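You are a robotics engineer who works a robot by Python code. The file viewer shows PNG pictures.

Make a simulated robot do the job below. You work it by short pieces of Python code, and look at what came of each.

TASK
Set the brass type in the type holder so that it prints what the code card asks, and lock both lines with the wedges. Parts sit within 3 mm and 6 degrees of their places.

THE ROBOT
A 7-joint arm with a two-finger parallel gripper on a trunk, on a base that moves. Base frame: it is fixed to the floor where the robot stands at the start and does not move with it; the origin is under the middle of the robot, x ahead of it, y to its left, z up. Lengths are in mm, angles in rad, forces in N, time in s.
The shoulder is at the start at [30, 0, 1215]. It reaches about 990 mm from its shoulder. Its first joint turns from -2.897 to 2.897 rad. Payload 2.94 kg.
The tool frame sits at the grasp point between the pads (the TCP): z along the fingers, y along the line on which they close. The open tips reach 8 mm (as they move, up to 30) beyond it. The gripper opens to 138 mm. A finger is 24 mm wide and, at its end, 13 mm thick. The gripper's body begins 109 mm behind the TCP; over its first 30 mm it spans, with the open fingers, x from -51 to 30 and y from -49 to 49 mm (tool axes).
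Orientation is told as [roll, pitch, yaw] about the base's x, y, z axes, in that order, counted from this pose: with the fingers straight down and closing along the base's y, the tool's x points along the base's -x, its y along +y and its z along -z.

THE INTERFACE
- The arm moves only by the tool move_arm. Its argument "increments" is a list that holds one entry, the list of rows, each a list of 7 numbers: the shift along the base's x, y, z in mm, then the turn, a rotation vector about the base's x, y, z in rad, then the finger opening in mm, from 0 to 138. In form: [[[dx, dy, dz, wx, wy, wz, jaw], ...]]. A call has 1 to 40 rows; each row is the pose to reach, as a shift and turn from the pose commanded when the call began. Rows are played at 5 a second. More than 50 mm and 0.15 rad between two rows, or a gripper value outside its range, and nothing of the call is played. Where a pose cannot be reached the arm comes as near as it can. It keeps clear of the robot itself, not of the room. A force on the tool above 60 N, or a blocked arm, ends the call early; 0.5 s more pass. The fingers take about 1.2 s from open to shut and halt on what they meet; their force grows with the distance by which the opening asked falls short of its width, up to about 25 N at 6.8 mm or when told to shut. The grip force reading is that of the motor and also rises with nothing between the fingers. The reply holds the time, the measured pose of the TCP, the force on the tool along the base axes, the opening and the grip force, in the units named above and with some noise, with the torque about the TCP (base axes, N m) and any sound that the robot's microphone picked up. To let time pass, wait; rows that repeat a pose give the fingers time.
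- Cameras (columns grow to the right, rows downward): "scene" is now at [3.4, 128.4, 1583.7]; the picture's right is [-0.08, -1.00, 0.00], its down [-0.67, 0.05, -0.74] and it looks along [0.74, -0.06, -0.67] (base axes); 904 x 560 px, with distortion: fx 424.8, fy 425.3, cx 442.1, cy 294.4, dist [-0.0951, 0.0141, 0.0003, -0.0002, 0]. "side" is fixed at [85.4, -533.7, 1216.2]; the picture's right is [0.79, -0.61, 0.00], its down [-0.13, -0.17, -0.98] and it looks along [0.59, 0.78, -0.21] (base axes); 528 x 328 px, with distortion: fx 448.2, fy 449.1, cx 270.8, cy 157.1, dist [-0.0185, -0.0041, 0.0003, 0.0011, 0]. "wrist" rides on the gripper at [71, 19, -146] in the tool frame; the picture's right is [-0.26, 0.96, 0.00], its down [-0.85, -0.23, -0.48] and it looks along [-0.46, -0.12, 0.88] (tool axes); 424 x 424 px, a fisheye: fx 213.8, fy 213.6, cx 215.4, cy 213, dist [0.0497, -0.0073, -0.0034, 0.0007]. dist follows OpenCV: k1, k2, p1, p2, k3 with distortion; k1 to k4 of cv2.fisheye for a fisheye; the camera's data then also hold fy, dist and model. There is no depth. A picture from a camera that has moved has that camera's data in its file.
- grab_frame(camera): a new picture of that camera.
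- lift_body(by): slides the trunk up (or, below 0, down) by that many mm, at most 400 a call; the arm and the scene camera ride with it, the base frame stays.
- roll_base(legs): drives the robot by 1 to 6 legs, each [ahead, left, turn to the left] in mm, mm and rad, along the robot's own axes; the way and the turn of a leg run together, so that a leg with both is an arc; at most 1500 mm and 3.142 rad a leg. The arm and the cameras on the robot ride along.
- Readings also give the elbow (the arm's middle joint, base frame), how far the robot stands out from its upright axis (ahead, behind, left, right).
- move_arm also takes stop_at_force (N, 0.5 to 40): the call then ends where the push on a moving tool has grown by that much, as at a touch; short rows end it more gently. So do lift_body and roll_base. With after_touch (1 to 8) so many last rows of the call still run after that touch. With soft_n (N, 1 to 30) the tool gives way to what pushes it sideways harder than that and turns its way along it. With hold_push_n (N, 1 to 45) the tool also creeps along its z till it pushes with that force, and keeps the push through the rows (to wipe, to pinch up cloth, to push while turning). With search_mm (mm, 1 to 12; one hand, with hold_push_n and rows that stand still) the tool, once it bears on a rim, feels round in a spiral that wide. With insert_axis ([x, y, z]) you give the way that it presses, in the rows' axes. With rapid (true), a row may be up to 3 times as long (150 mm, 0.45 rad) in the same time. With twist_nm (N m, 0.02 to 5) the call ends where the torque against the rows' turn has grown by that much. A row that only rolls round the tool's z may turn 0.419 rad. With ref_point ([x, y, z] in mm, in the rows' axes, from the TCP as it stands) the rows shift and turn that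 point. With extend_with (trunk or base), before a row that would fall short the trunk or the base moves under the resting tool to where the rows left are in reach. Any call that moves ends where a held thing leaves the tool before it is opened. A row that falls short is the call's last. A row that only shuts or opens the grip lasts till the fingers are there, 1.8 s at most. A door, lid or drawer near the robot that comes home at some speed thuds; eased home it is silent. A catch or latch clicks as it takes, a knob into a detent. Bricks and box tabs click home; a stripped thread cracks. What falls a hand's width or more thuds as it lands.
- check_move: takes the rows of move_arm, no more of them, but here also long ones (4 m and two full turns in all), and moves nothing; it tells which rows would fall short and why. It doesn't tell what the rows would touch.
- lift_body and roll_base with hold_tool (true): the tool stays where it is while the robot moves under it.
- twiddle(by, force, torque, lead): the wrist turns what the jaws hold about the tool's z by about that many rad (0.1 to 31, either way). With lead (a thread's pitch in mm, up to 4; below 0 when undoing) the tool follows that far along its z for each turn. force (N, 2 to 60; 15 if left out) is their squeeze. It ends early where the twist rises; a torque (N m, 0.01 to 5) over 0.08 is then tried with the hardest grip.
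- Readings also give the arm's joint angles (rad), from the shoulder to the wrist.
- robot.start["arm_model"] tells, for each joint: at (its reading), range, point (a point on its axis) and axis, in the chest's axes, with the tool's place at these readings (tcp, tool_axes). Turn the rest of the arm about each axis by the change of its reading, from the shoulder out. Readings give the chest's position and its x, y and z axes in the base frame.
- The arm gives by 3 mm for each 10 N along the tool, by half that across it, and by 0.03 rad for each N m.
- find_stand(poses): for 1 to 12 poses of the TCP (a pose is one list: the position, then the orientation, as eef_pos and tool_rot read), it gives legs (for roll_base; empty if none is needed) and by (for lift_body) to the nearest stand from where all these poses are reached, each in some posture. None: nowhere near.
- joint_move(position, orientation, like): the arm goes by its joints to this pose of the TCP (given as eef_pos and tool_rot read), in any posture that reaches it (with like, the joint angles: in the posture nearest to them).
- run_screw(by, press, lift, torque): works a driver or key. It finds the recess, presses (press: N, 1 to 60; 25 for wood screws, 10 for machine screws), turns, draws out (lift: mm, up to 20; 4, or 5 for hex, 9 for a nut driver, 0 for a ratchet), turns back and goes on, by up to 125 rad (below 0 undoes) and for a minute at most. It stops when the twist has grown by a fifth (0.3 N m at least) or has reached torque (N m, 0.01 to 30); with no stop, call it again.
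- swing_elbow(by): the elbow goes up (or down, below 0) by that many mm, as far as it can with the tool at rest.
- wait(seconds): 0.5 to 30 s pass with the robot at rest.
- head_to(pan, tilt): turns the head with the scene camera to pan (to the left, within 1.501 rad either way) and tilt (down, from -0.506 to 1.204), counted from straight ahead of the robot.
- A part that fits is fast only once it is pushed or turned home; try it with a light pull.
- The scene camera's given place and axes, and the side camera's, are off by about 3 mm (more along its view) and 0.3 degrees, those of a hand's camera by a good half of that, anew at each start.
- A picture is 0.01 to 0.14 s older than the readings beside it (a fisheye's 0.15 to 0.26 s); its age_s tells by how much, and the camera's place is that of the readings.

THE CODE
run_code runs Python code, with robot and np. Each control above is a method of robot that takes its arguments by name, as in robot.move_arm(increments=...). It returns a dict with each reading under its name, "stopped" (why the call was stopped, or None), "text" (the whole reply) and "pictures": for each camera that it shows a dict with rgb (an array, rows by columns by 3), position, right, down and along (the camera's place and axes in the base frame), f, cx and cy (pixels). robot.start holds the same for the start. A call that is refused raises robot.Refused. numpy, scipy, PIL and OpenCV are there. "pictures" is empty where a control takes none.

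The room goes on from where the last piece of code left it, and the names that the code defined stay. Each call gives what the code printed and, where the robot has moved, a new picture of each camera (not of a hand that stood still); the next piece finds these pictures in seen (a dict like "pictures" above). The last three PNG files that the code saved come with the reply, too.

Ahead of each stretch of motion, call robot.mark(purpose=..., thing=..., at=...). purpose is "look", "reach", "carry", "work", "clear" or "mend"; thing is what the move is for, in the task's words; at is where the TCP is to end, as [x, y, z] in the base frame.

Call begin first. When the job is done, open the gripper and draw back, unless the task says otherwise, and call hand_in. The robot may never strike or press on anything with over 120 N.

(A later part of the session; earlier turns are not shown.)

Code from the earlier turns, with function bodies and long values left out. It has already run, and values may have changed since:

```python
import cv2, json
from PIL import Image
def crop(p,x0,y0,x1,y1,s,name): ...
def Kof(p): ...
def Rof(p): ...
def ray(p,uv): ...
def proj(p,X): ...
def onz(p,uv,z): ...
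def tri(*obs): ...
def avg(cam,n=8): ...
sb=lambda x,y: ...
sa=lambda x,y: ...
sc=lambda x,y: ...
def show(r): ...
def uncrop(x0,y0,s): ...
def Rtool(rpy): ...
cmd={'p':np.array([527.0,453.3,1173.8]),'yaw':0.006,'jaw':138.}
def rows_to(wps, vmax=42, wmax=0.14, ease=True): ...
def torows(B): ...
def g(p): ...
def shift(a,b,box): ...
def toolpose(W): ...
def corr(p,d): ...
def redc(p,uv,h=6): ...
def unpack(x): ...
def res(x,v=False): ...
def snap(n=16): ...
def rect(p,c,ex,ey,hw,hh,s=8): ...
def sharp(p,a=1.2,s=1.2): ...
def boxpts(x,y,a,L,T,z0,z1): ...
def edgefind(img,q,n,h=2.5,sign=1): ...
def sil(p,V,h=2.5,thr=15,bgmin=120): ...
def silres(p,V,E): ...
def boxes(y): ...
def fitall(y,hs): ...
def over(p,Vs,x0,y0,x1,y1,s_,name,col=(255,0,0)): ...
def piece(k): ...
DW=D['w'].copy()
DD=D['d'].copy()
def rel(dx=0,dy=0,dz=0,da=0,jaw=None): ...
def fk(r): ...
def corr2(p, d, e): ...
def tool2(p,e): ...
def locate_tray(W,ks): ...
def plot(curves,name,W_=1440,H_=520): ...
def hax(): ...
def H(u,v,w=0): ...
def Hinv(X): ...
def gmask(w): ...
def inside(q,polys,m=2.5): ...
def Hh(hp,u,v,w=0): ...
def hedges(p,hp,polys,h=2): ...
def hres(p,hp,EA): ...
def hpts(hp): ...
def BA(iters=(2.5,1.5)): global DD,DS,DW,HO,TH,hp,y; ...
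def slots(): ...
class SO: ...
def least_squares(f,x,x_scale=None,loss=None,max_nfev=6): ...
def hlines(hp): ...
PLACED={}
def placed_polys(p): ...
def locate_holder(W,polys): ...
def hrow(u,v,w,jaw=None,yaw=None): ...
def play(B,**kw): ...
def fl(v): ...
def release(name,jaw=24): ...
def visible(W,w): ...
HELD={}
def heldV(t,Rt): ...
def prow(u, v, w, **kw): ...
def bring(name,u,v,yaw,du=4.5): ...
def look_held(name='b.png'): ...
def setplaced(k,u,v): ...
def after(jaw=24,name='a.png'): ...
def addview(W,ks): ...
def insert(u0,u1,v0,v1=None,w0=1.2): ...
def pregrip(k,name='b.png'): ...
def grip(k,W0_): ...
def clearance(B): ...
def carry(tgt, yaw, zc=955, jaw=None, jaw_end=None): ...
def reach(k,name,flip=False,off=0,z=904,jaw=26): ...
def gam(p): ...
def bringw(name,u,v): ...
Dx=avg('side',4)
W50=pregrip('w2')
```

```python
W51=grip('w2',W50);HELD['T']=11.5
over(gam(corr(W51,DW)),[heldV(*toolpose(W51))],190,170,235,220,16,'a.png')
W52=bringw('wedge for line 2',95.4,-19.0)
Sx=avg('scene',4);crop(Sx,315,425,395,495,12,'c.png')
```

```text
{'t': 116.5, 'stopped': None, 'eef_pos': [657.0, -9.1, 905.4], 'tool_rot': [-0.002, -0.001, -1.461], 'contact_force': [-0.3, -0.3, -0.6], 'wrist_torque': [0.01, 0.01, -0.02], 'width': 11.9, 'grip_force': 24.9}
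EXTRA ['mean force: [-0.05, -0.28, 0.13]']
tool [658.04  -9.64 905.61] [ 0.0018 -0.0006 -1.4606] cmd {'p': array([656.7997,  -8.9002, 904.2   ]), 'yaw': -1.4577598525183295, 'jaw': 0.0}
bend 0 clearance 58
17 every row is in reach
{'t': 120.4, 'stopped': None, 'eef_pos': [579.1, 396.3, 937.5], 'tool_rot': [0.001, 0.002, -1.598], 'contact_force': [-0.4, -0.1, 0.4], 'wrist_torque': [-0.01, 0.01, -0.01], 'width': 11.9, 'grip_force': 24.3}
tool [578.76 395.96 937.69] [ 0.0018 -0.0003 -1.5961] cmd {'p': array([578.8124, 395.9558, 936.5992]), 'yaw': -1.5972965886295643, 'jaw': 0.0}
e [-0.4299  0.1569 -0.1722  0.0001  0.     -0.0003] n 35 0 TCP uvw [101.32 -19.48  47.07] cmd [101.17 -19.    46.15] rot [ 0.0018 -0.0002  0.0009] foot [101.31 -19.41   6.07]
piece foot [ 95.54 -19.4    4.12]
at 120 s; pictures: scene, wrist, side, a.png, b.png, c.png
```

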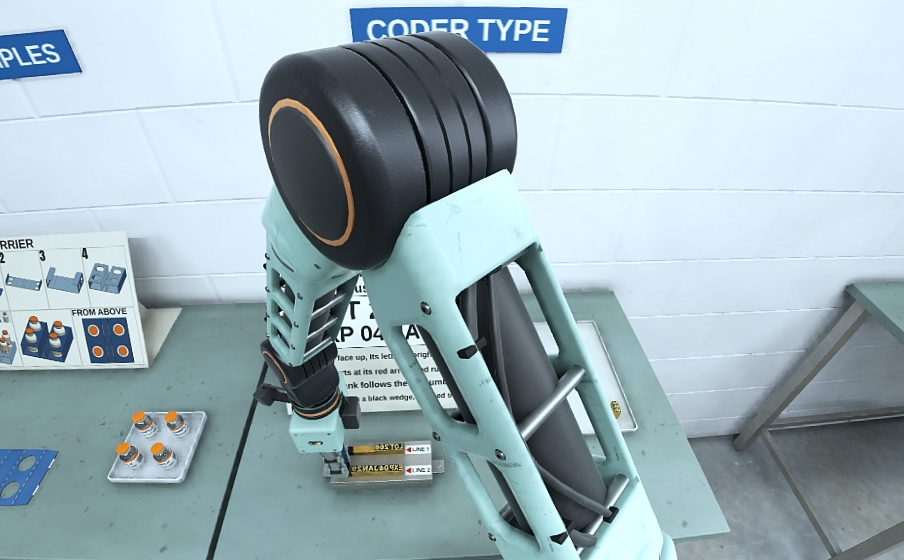

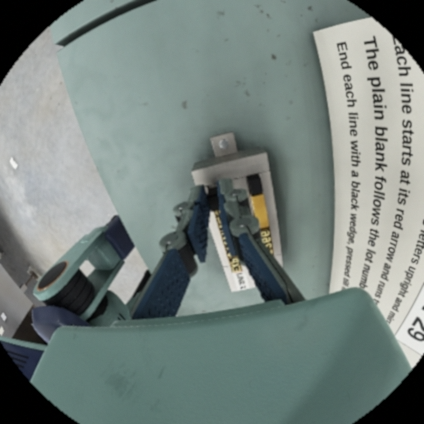

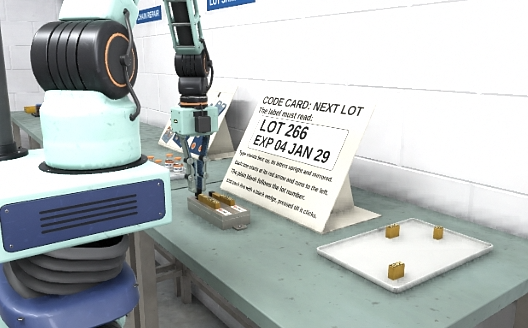

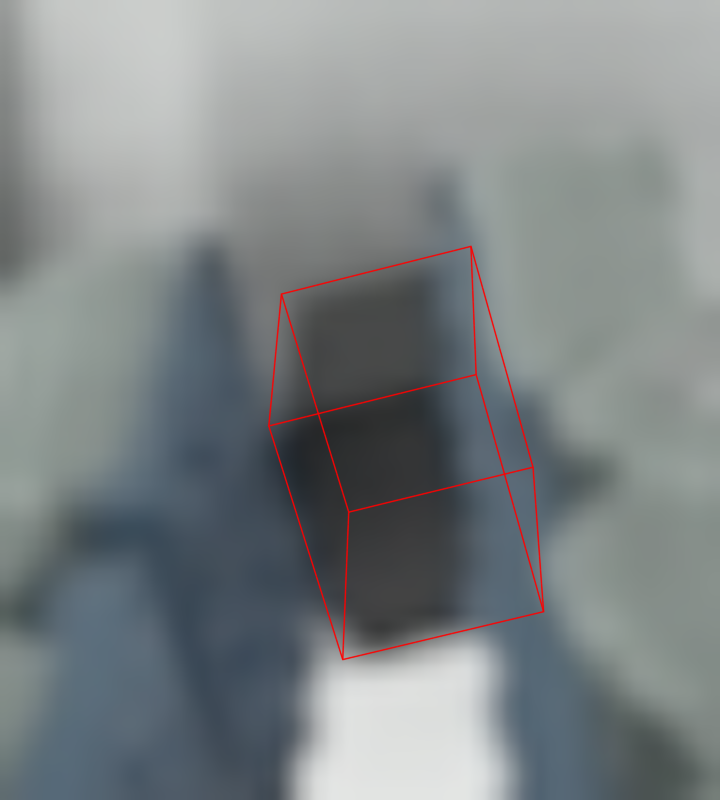

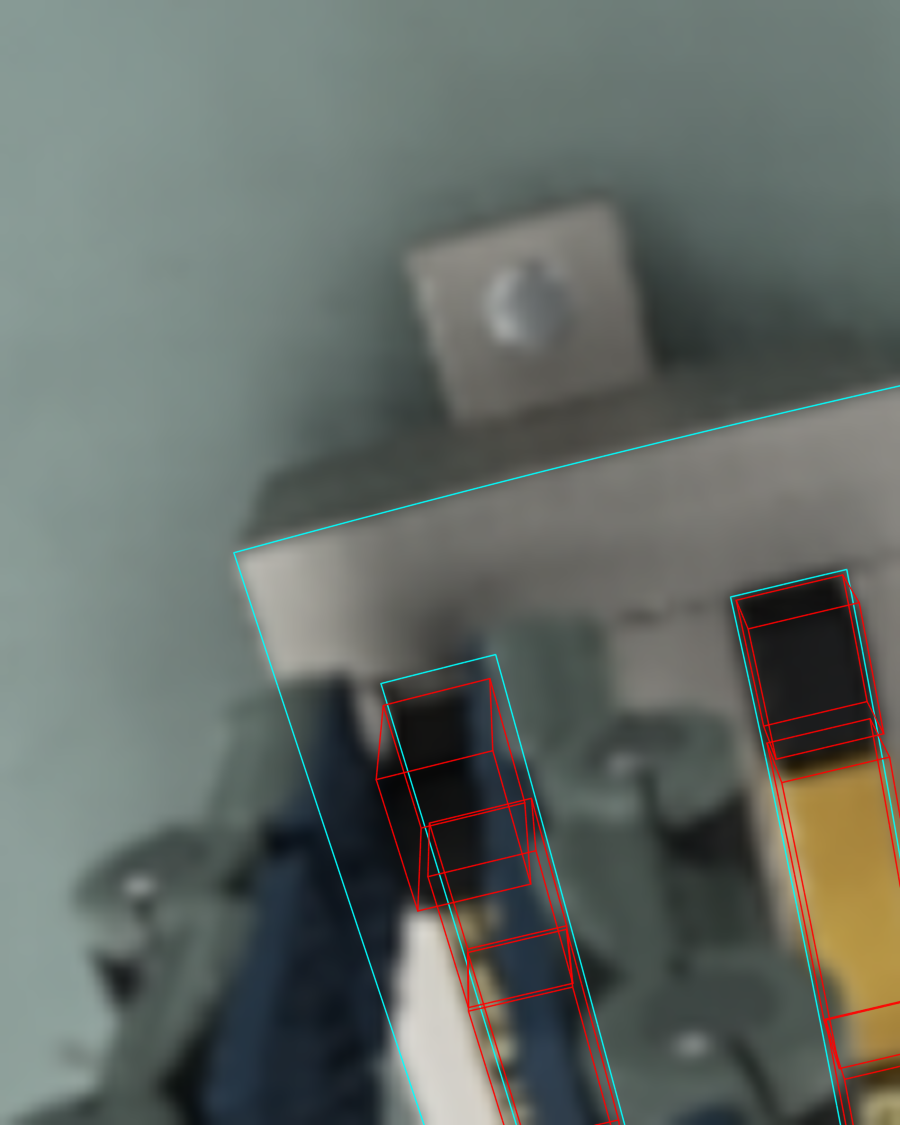

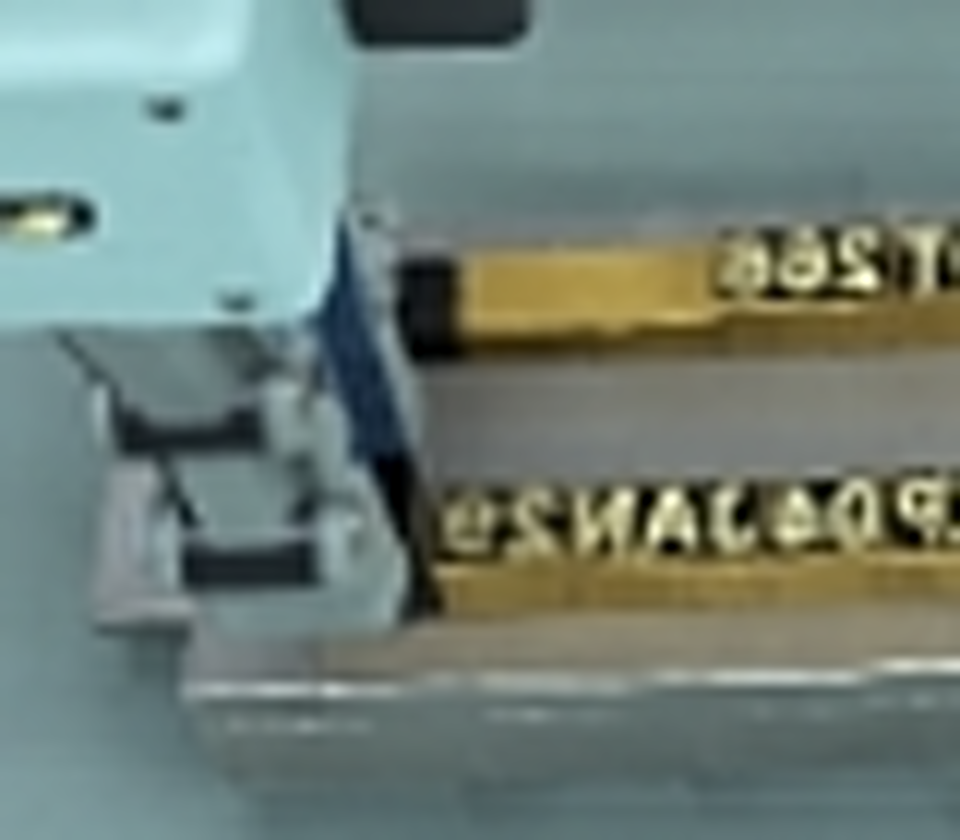

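```python
robot.mark(purpose='work',thing='wedge for line 2',at=fl(prow(95.2,-18.85,-10)[:3]))
play([prow(95.15,-18.85,w) for w in(1.6,.3,-1.5,-4,-6.5,-8.3,-9.5,-10.6,-11.7,-12.8,-13.8)],stop_at_force=5);W53=look_held()
```

```text
{'t': 123.0, 'stopped': "stopped in row 11: the force on the tool changed by as much as was asked; the commanded pose now lies on the row's line, as far along as the tool got", 'eef_pos': [578.7, 396.7, 922.6], 'tool_rot': [-0.002, 0.0, -1.598], 'contact_force': [0.4, 0.2, -0.5], 'wrist_torque': [0.07, 0.07, 0.0], 'width': 11.9, 'grip_force': 25.3}
EXTRA ['heard: snap']
tool [579.4  396.76 923.12] [-0.0009  0.0013 -1.5986] cmd {'p': array([578.9557, 395.7019, 922.6   ]), 'yaw': -1.5972965886295643, 'jaw': 0.0}
e [-0.7215 -0.2309 -0.0384 -0.0002 -0.      0.0004] n 31 0 TCP uvw [101.74 -19.15  32.64] cmd [100.92 -18.85  32.15] rot [-0.0009  0.0011 -0.001 ] foot [101.79 -19.19  -8.36]
piece foot [ 96.02 -19.19 -10.32]
at 123 s; pictures: scene, wrist, side, b.png
```

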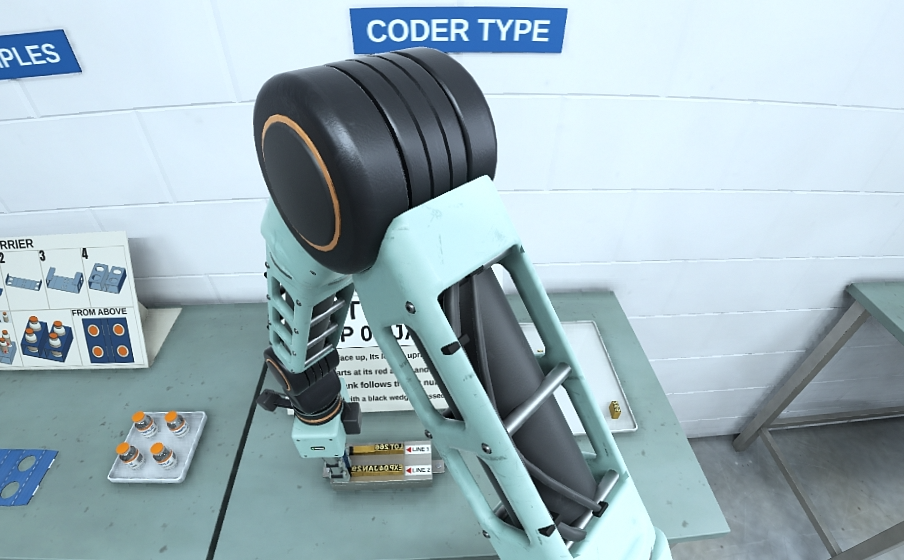

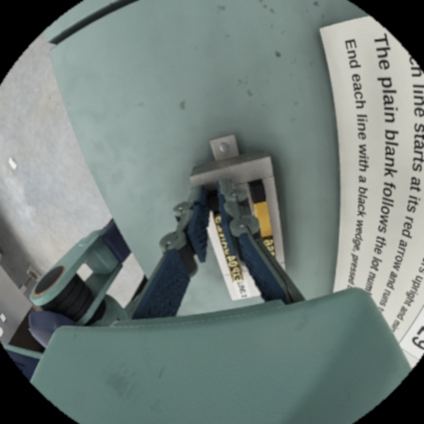

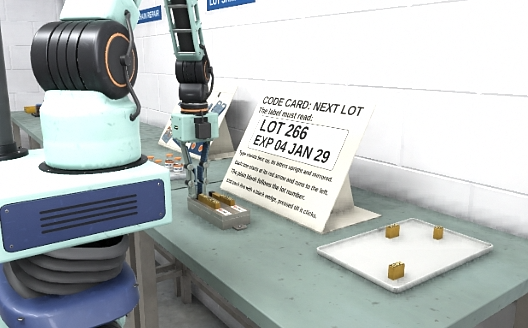

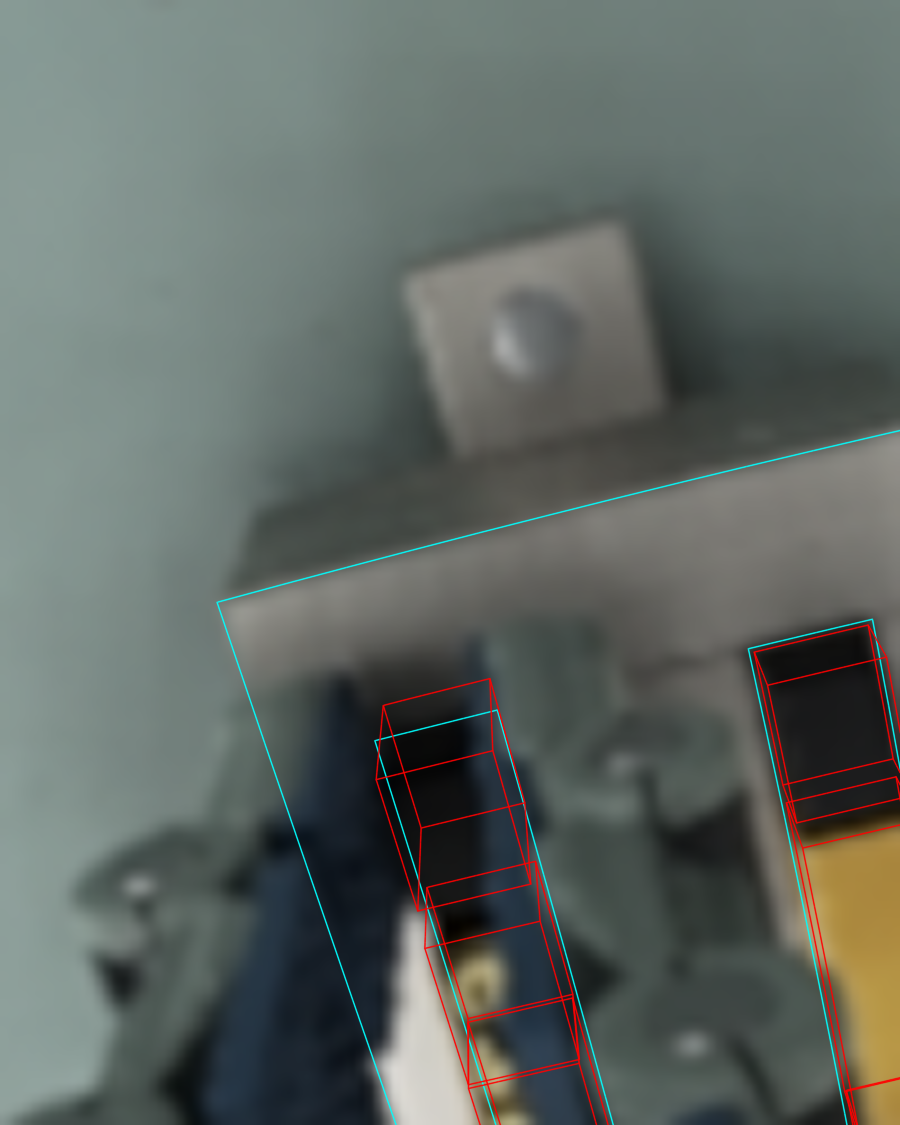

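```python
r=play([rel(dz=.7),rel(dz=1.4),rel(dz=2.1),rel(dz=2.8)],stop_at_force=2.5);W54=look_held()
```

```text
{'t': 123.9, 'stopped': "stopped in row 2: the force on the tool changed by as much as was asked; the commanded pose now lies on the row's line, as far along as the tool got", 'eef_pos': [578.7, 396.7, 922.6], 'tool_rot': [-0.002, 0.0, -1.599], 'contact_force': [-0.4, 0.2, -0.4], 'wrist_torque': [0.02, 0.12, -0.01], 'width': 11.9, 'grip_force': 25.2}
tool [579.34 396.75 923.17] [-0.0004  0.0019 -1.5991] cmd {'p': array([578.9557, 395.7019, 922.6   ]), 'yaw': -1.5972965886295643, 'jaw': 0.0}
e [-0.7053 -0.22   -0.0402 -0.0002 -0.      0.0002] n 31 0 TCP uvw [101.75 -19.19  32.68] cmd [100.92 -18.85  32.15] rot [-0.0003  0.0017 -0.0016] foot [101.82 -19.21  -8.32]
piece foot [ 96.05 -19.22 -10.28]
at 124 s; pictures: scene, wrist, side, b.png
```

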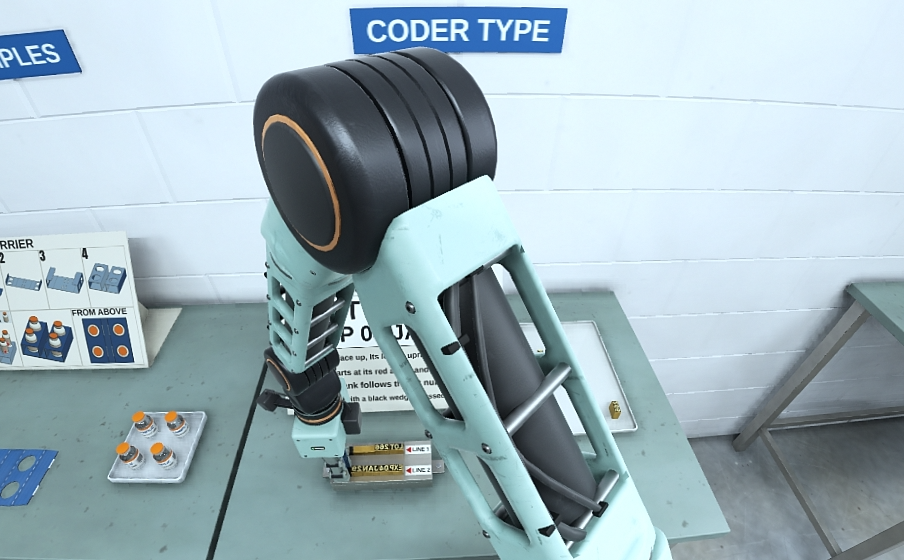

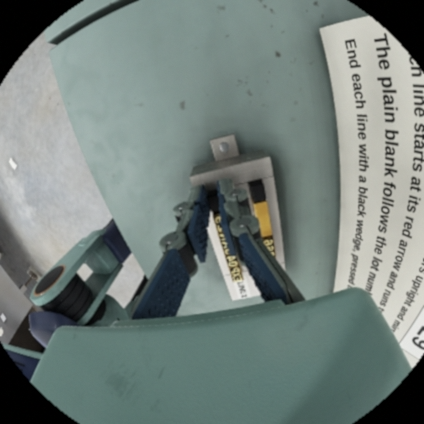

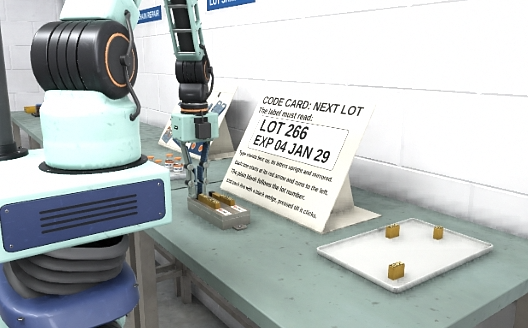

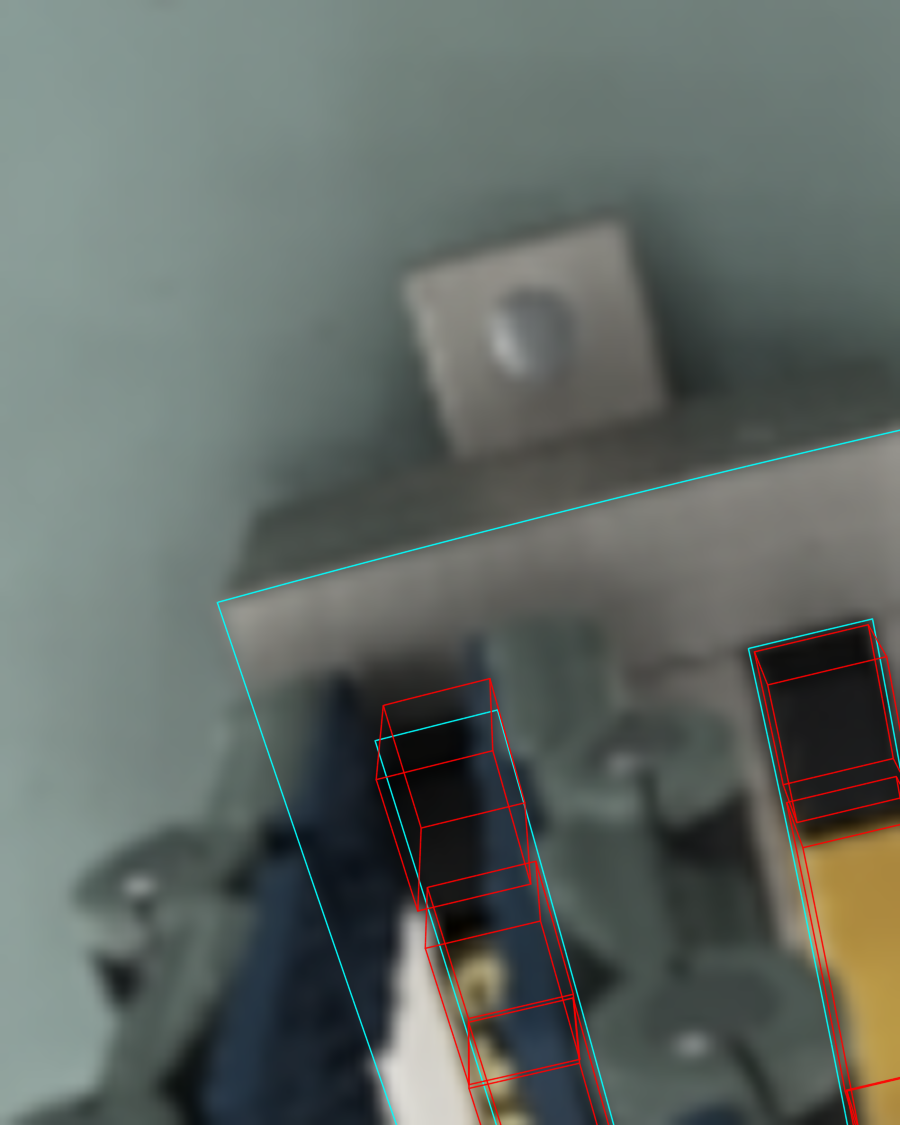

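```python
setplaced('w2',95.9,-19)
robot.mark(purpose='clear',thing='type holder',at=[578,290,1020])
p=cmd['p'].copy();a=cmd['yaw']
B=[rel(jaw=22),rel(dz=7,jaw=22),rel(dz=26,jaw=22),(578.5,378,975,a,50),(578,345,997,a,80),(578,312,1013,a,110),(578,295,1019,a,138),(578,290,1020,a,138)]
print(clearance(np.array(B)));play(B)
W55=snap(30);C,t,Rt=locate_holder(W55,[])
eu,ev=hax()
im=rect(sharp(C,.9),H(40,0,13),-eu,-ev,90,42,8)
im2=im[:,::-1].copy()
for u in range(0,111,10): cv2.line(im,(int((90-(u-40))*8),320),(int((90-(u-40))*8),352),(255,0,0),1)
Image.fromarray(np.vstack([im,im2])).save('a.png')
q=proj(C,H(45,0,0))[0].astype(int);over(C,slots()+list(PLACED.values()),q[0]-45,q[1]-65,q[0]+45,q[1]+65,10,'b.png')
Dx=avg('side',8);over(corr(Dx,DD),list(PLACED.values()),180,180,260,235,14,'c.png')
```

```text
94.76100444707784
{'t': 126.1, 'stopped': None, 'eef_pos': [576.1, 290.8, 1020.7], 'tool_rot': [0.002, 0.0, -1.598], 'contact_force': [0.8, 0.4, -1.0], 'wrist_torque': [0.0, 0.01, -0.01], 'width': 138.1, 'grip_force': 0.1}
tool [ 577.01  290.98 1019.71] [ 0.0028  0.0006 -1.5961] cmd {'p': array([ 578.,  290., 1020.]), 'yaw': -1.5972965886295643, 'jaw': 138.0}
e [-0.3644  0.3236  0.6113  0.0003  0.0003  0.0003] n 127 2 TCP uvw [ -3.5  -18.39 129.87] cmd [ -4.77 -17.   129.55] rot [0.0025 0.0009 0.0015] foot [ -3.46 -18.29  88.87]
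at 126 s; pictures: scene, wrist, side, a.png, b.png, c.png
```

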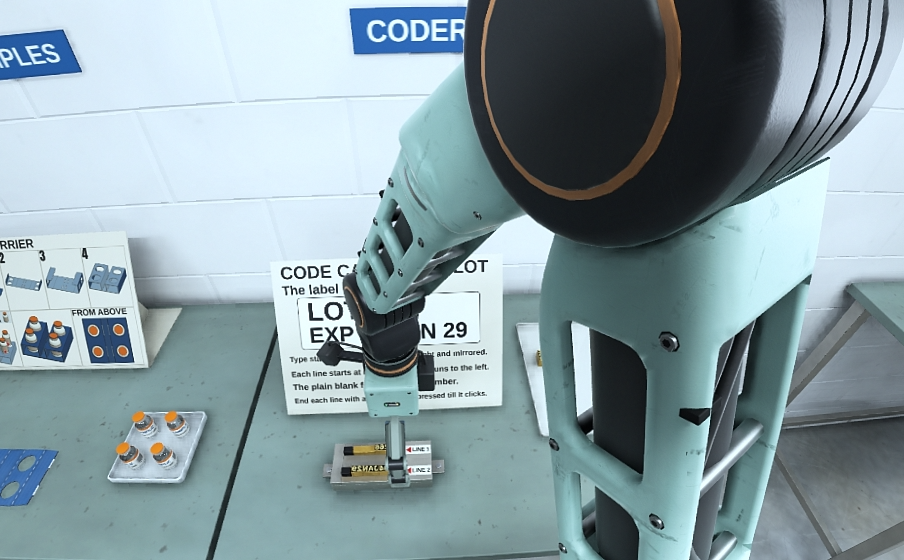

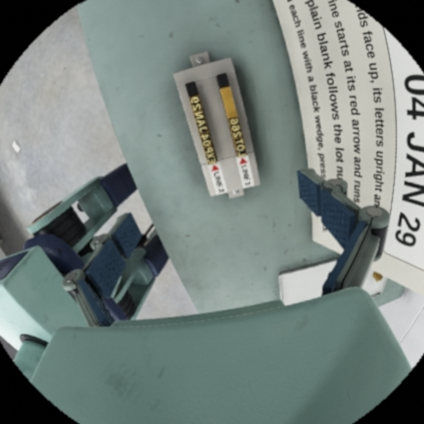

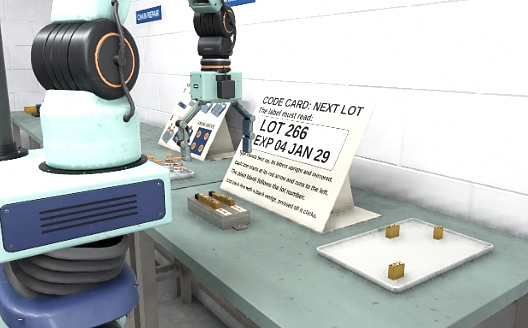

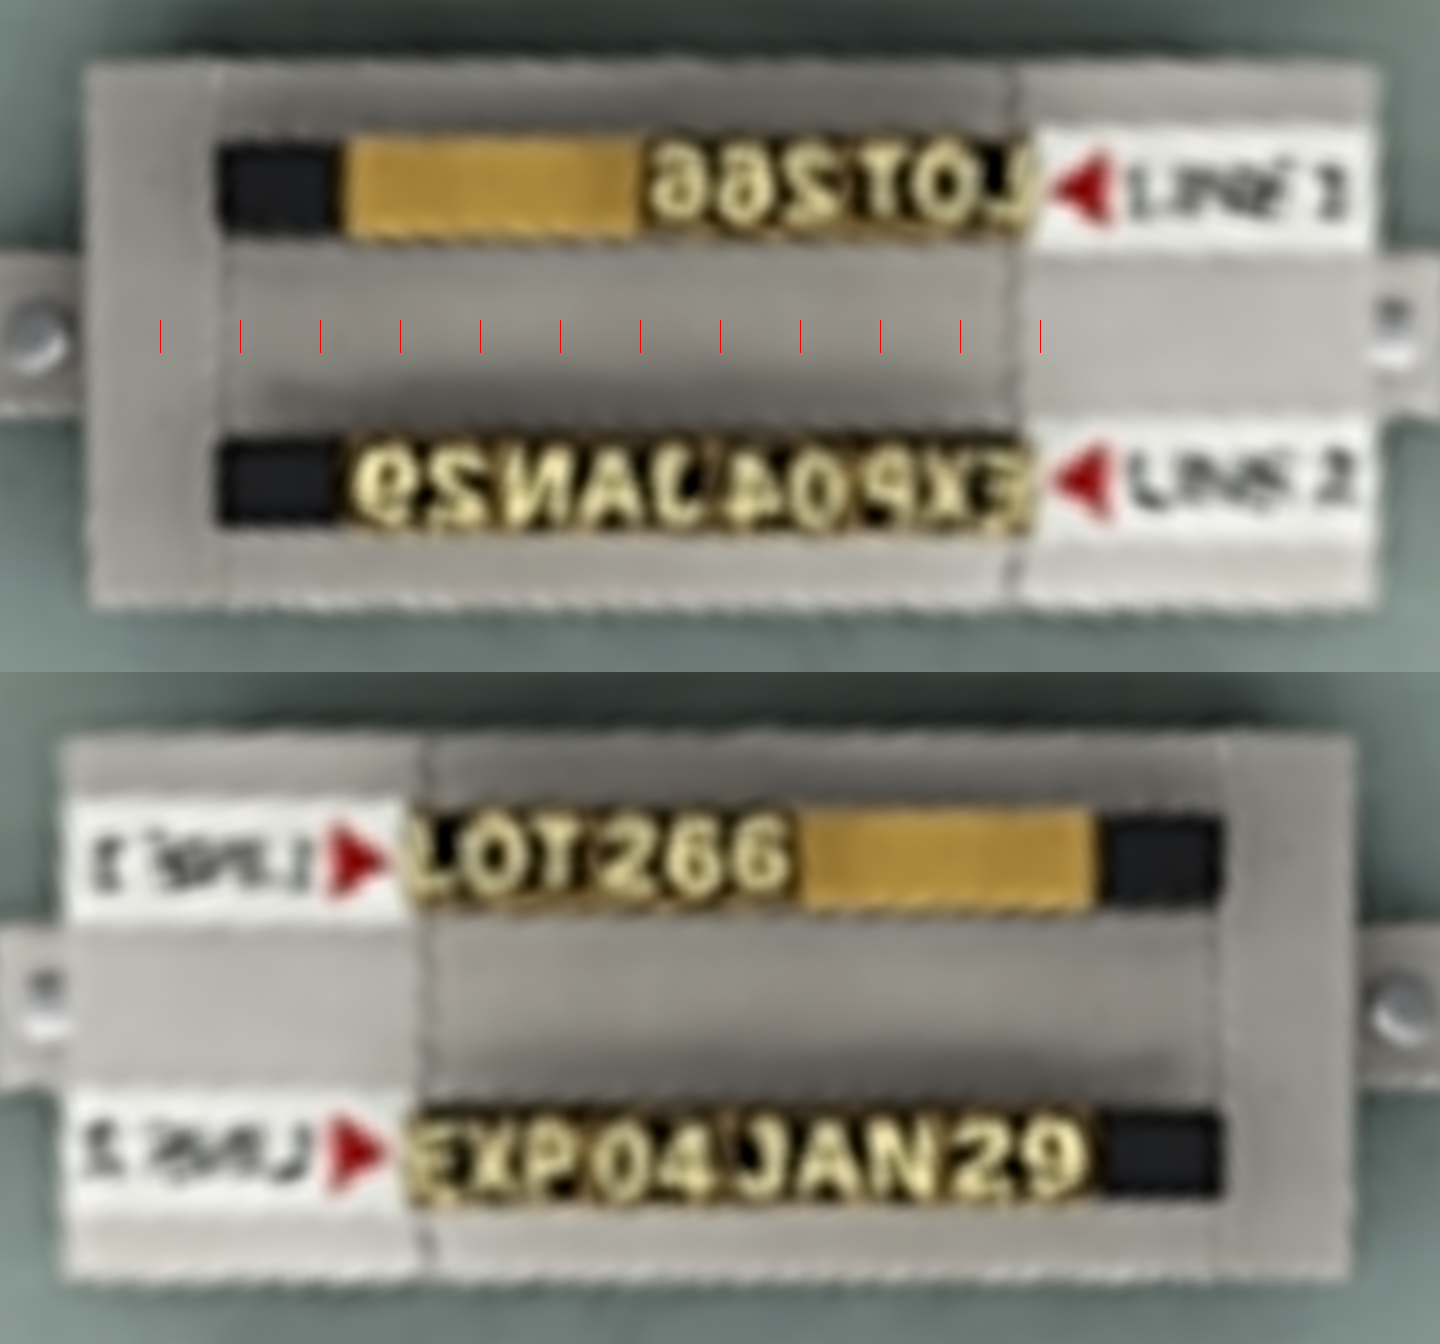

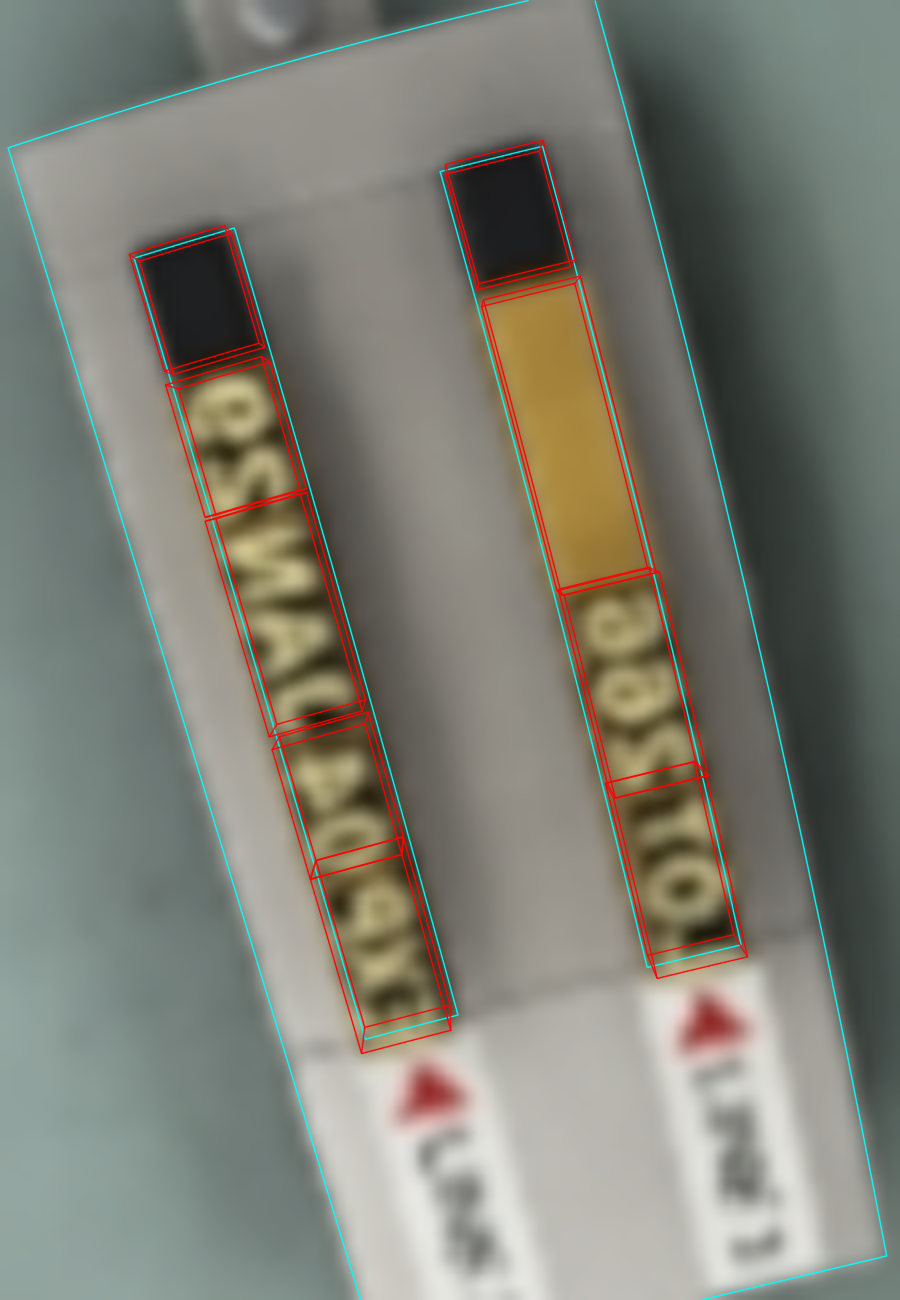

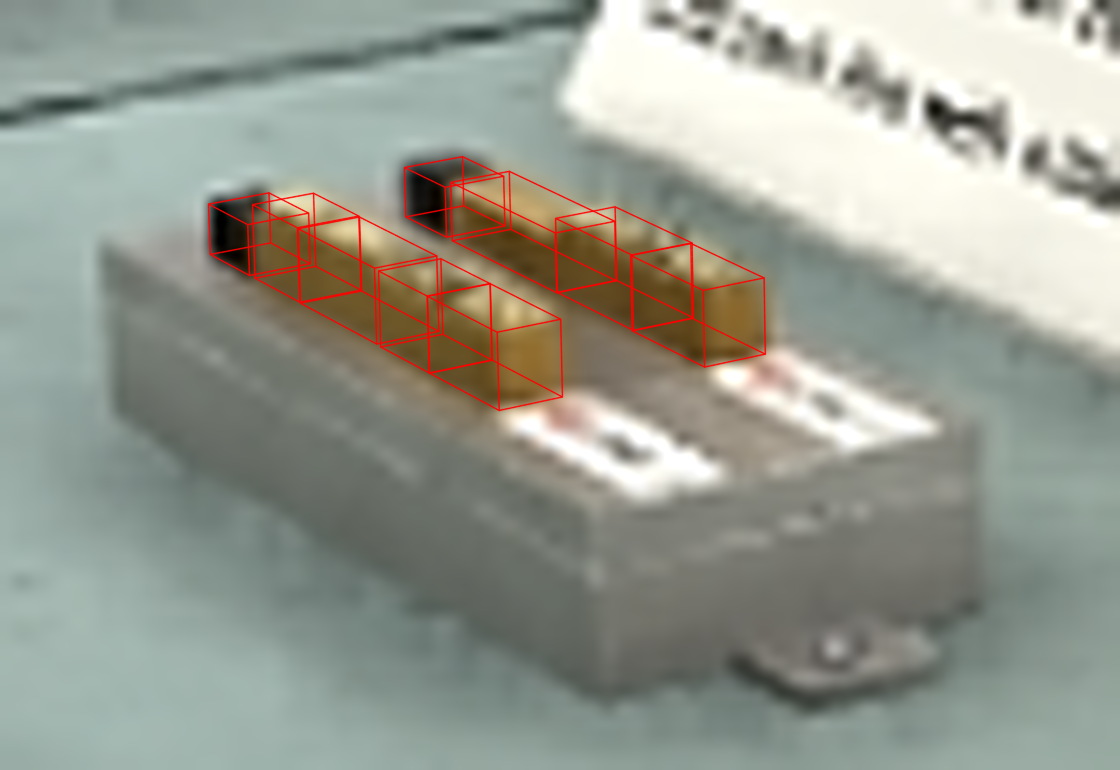

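Request:
hand_in()

```text
Handed in.
```

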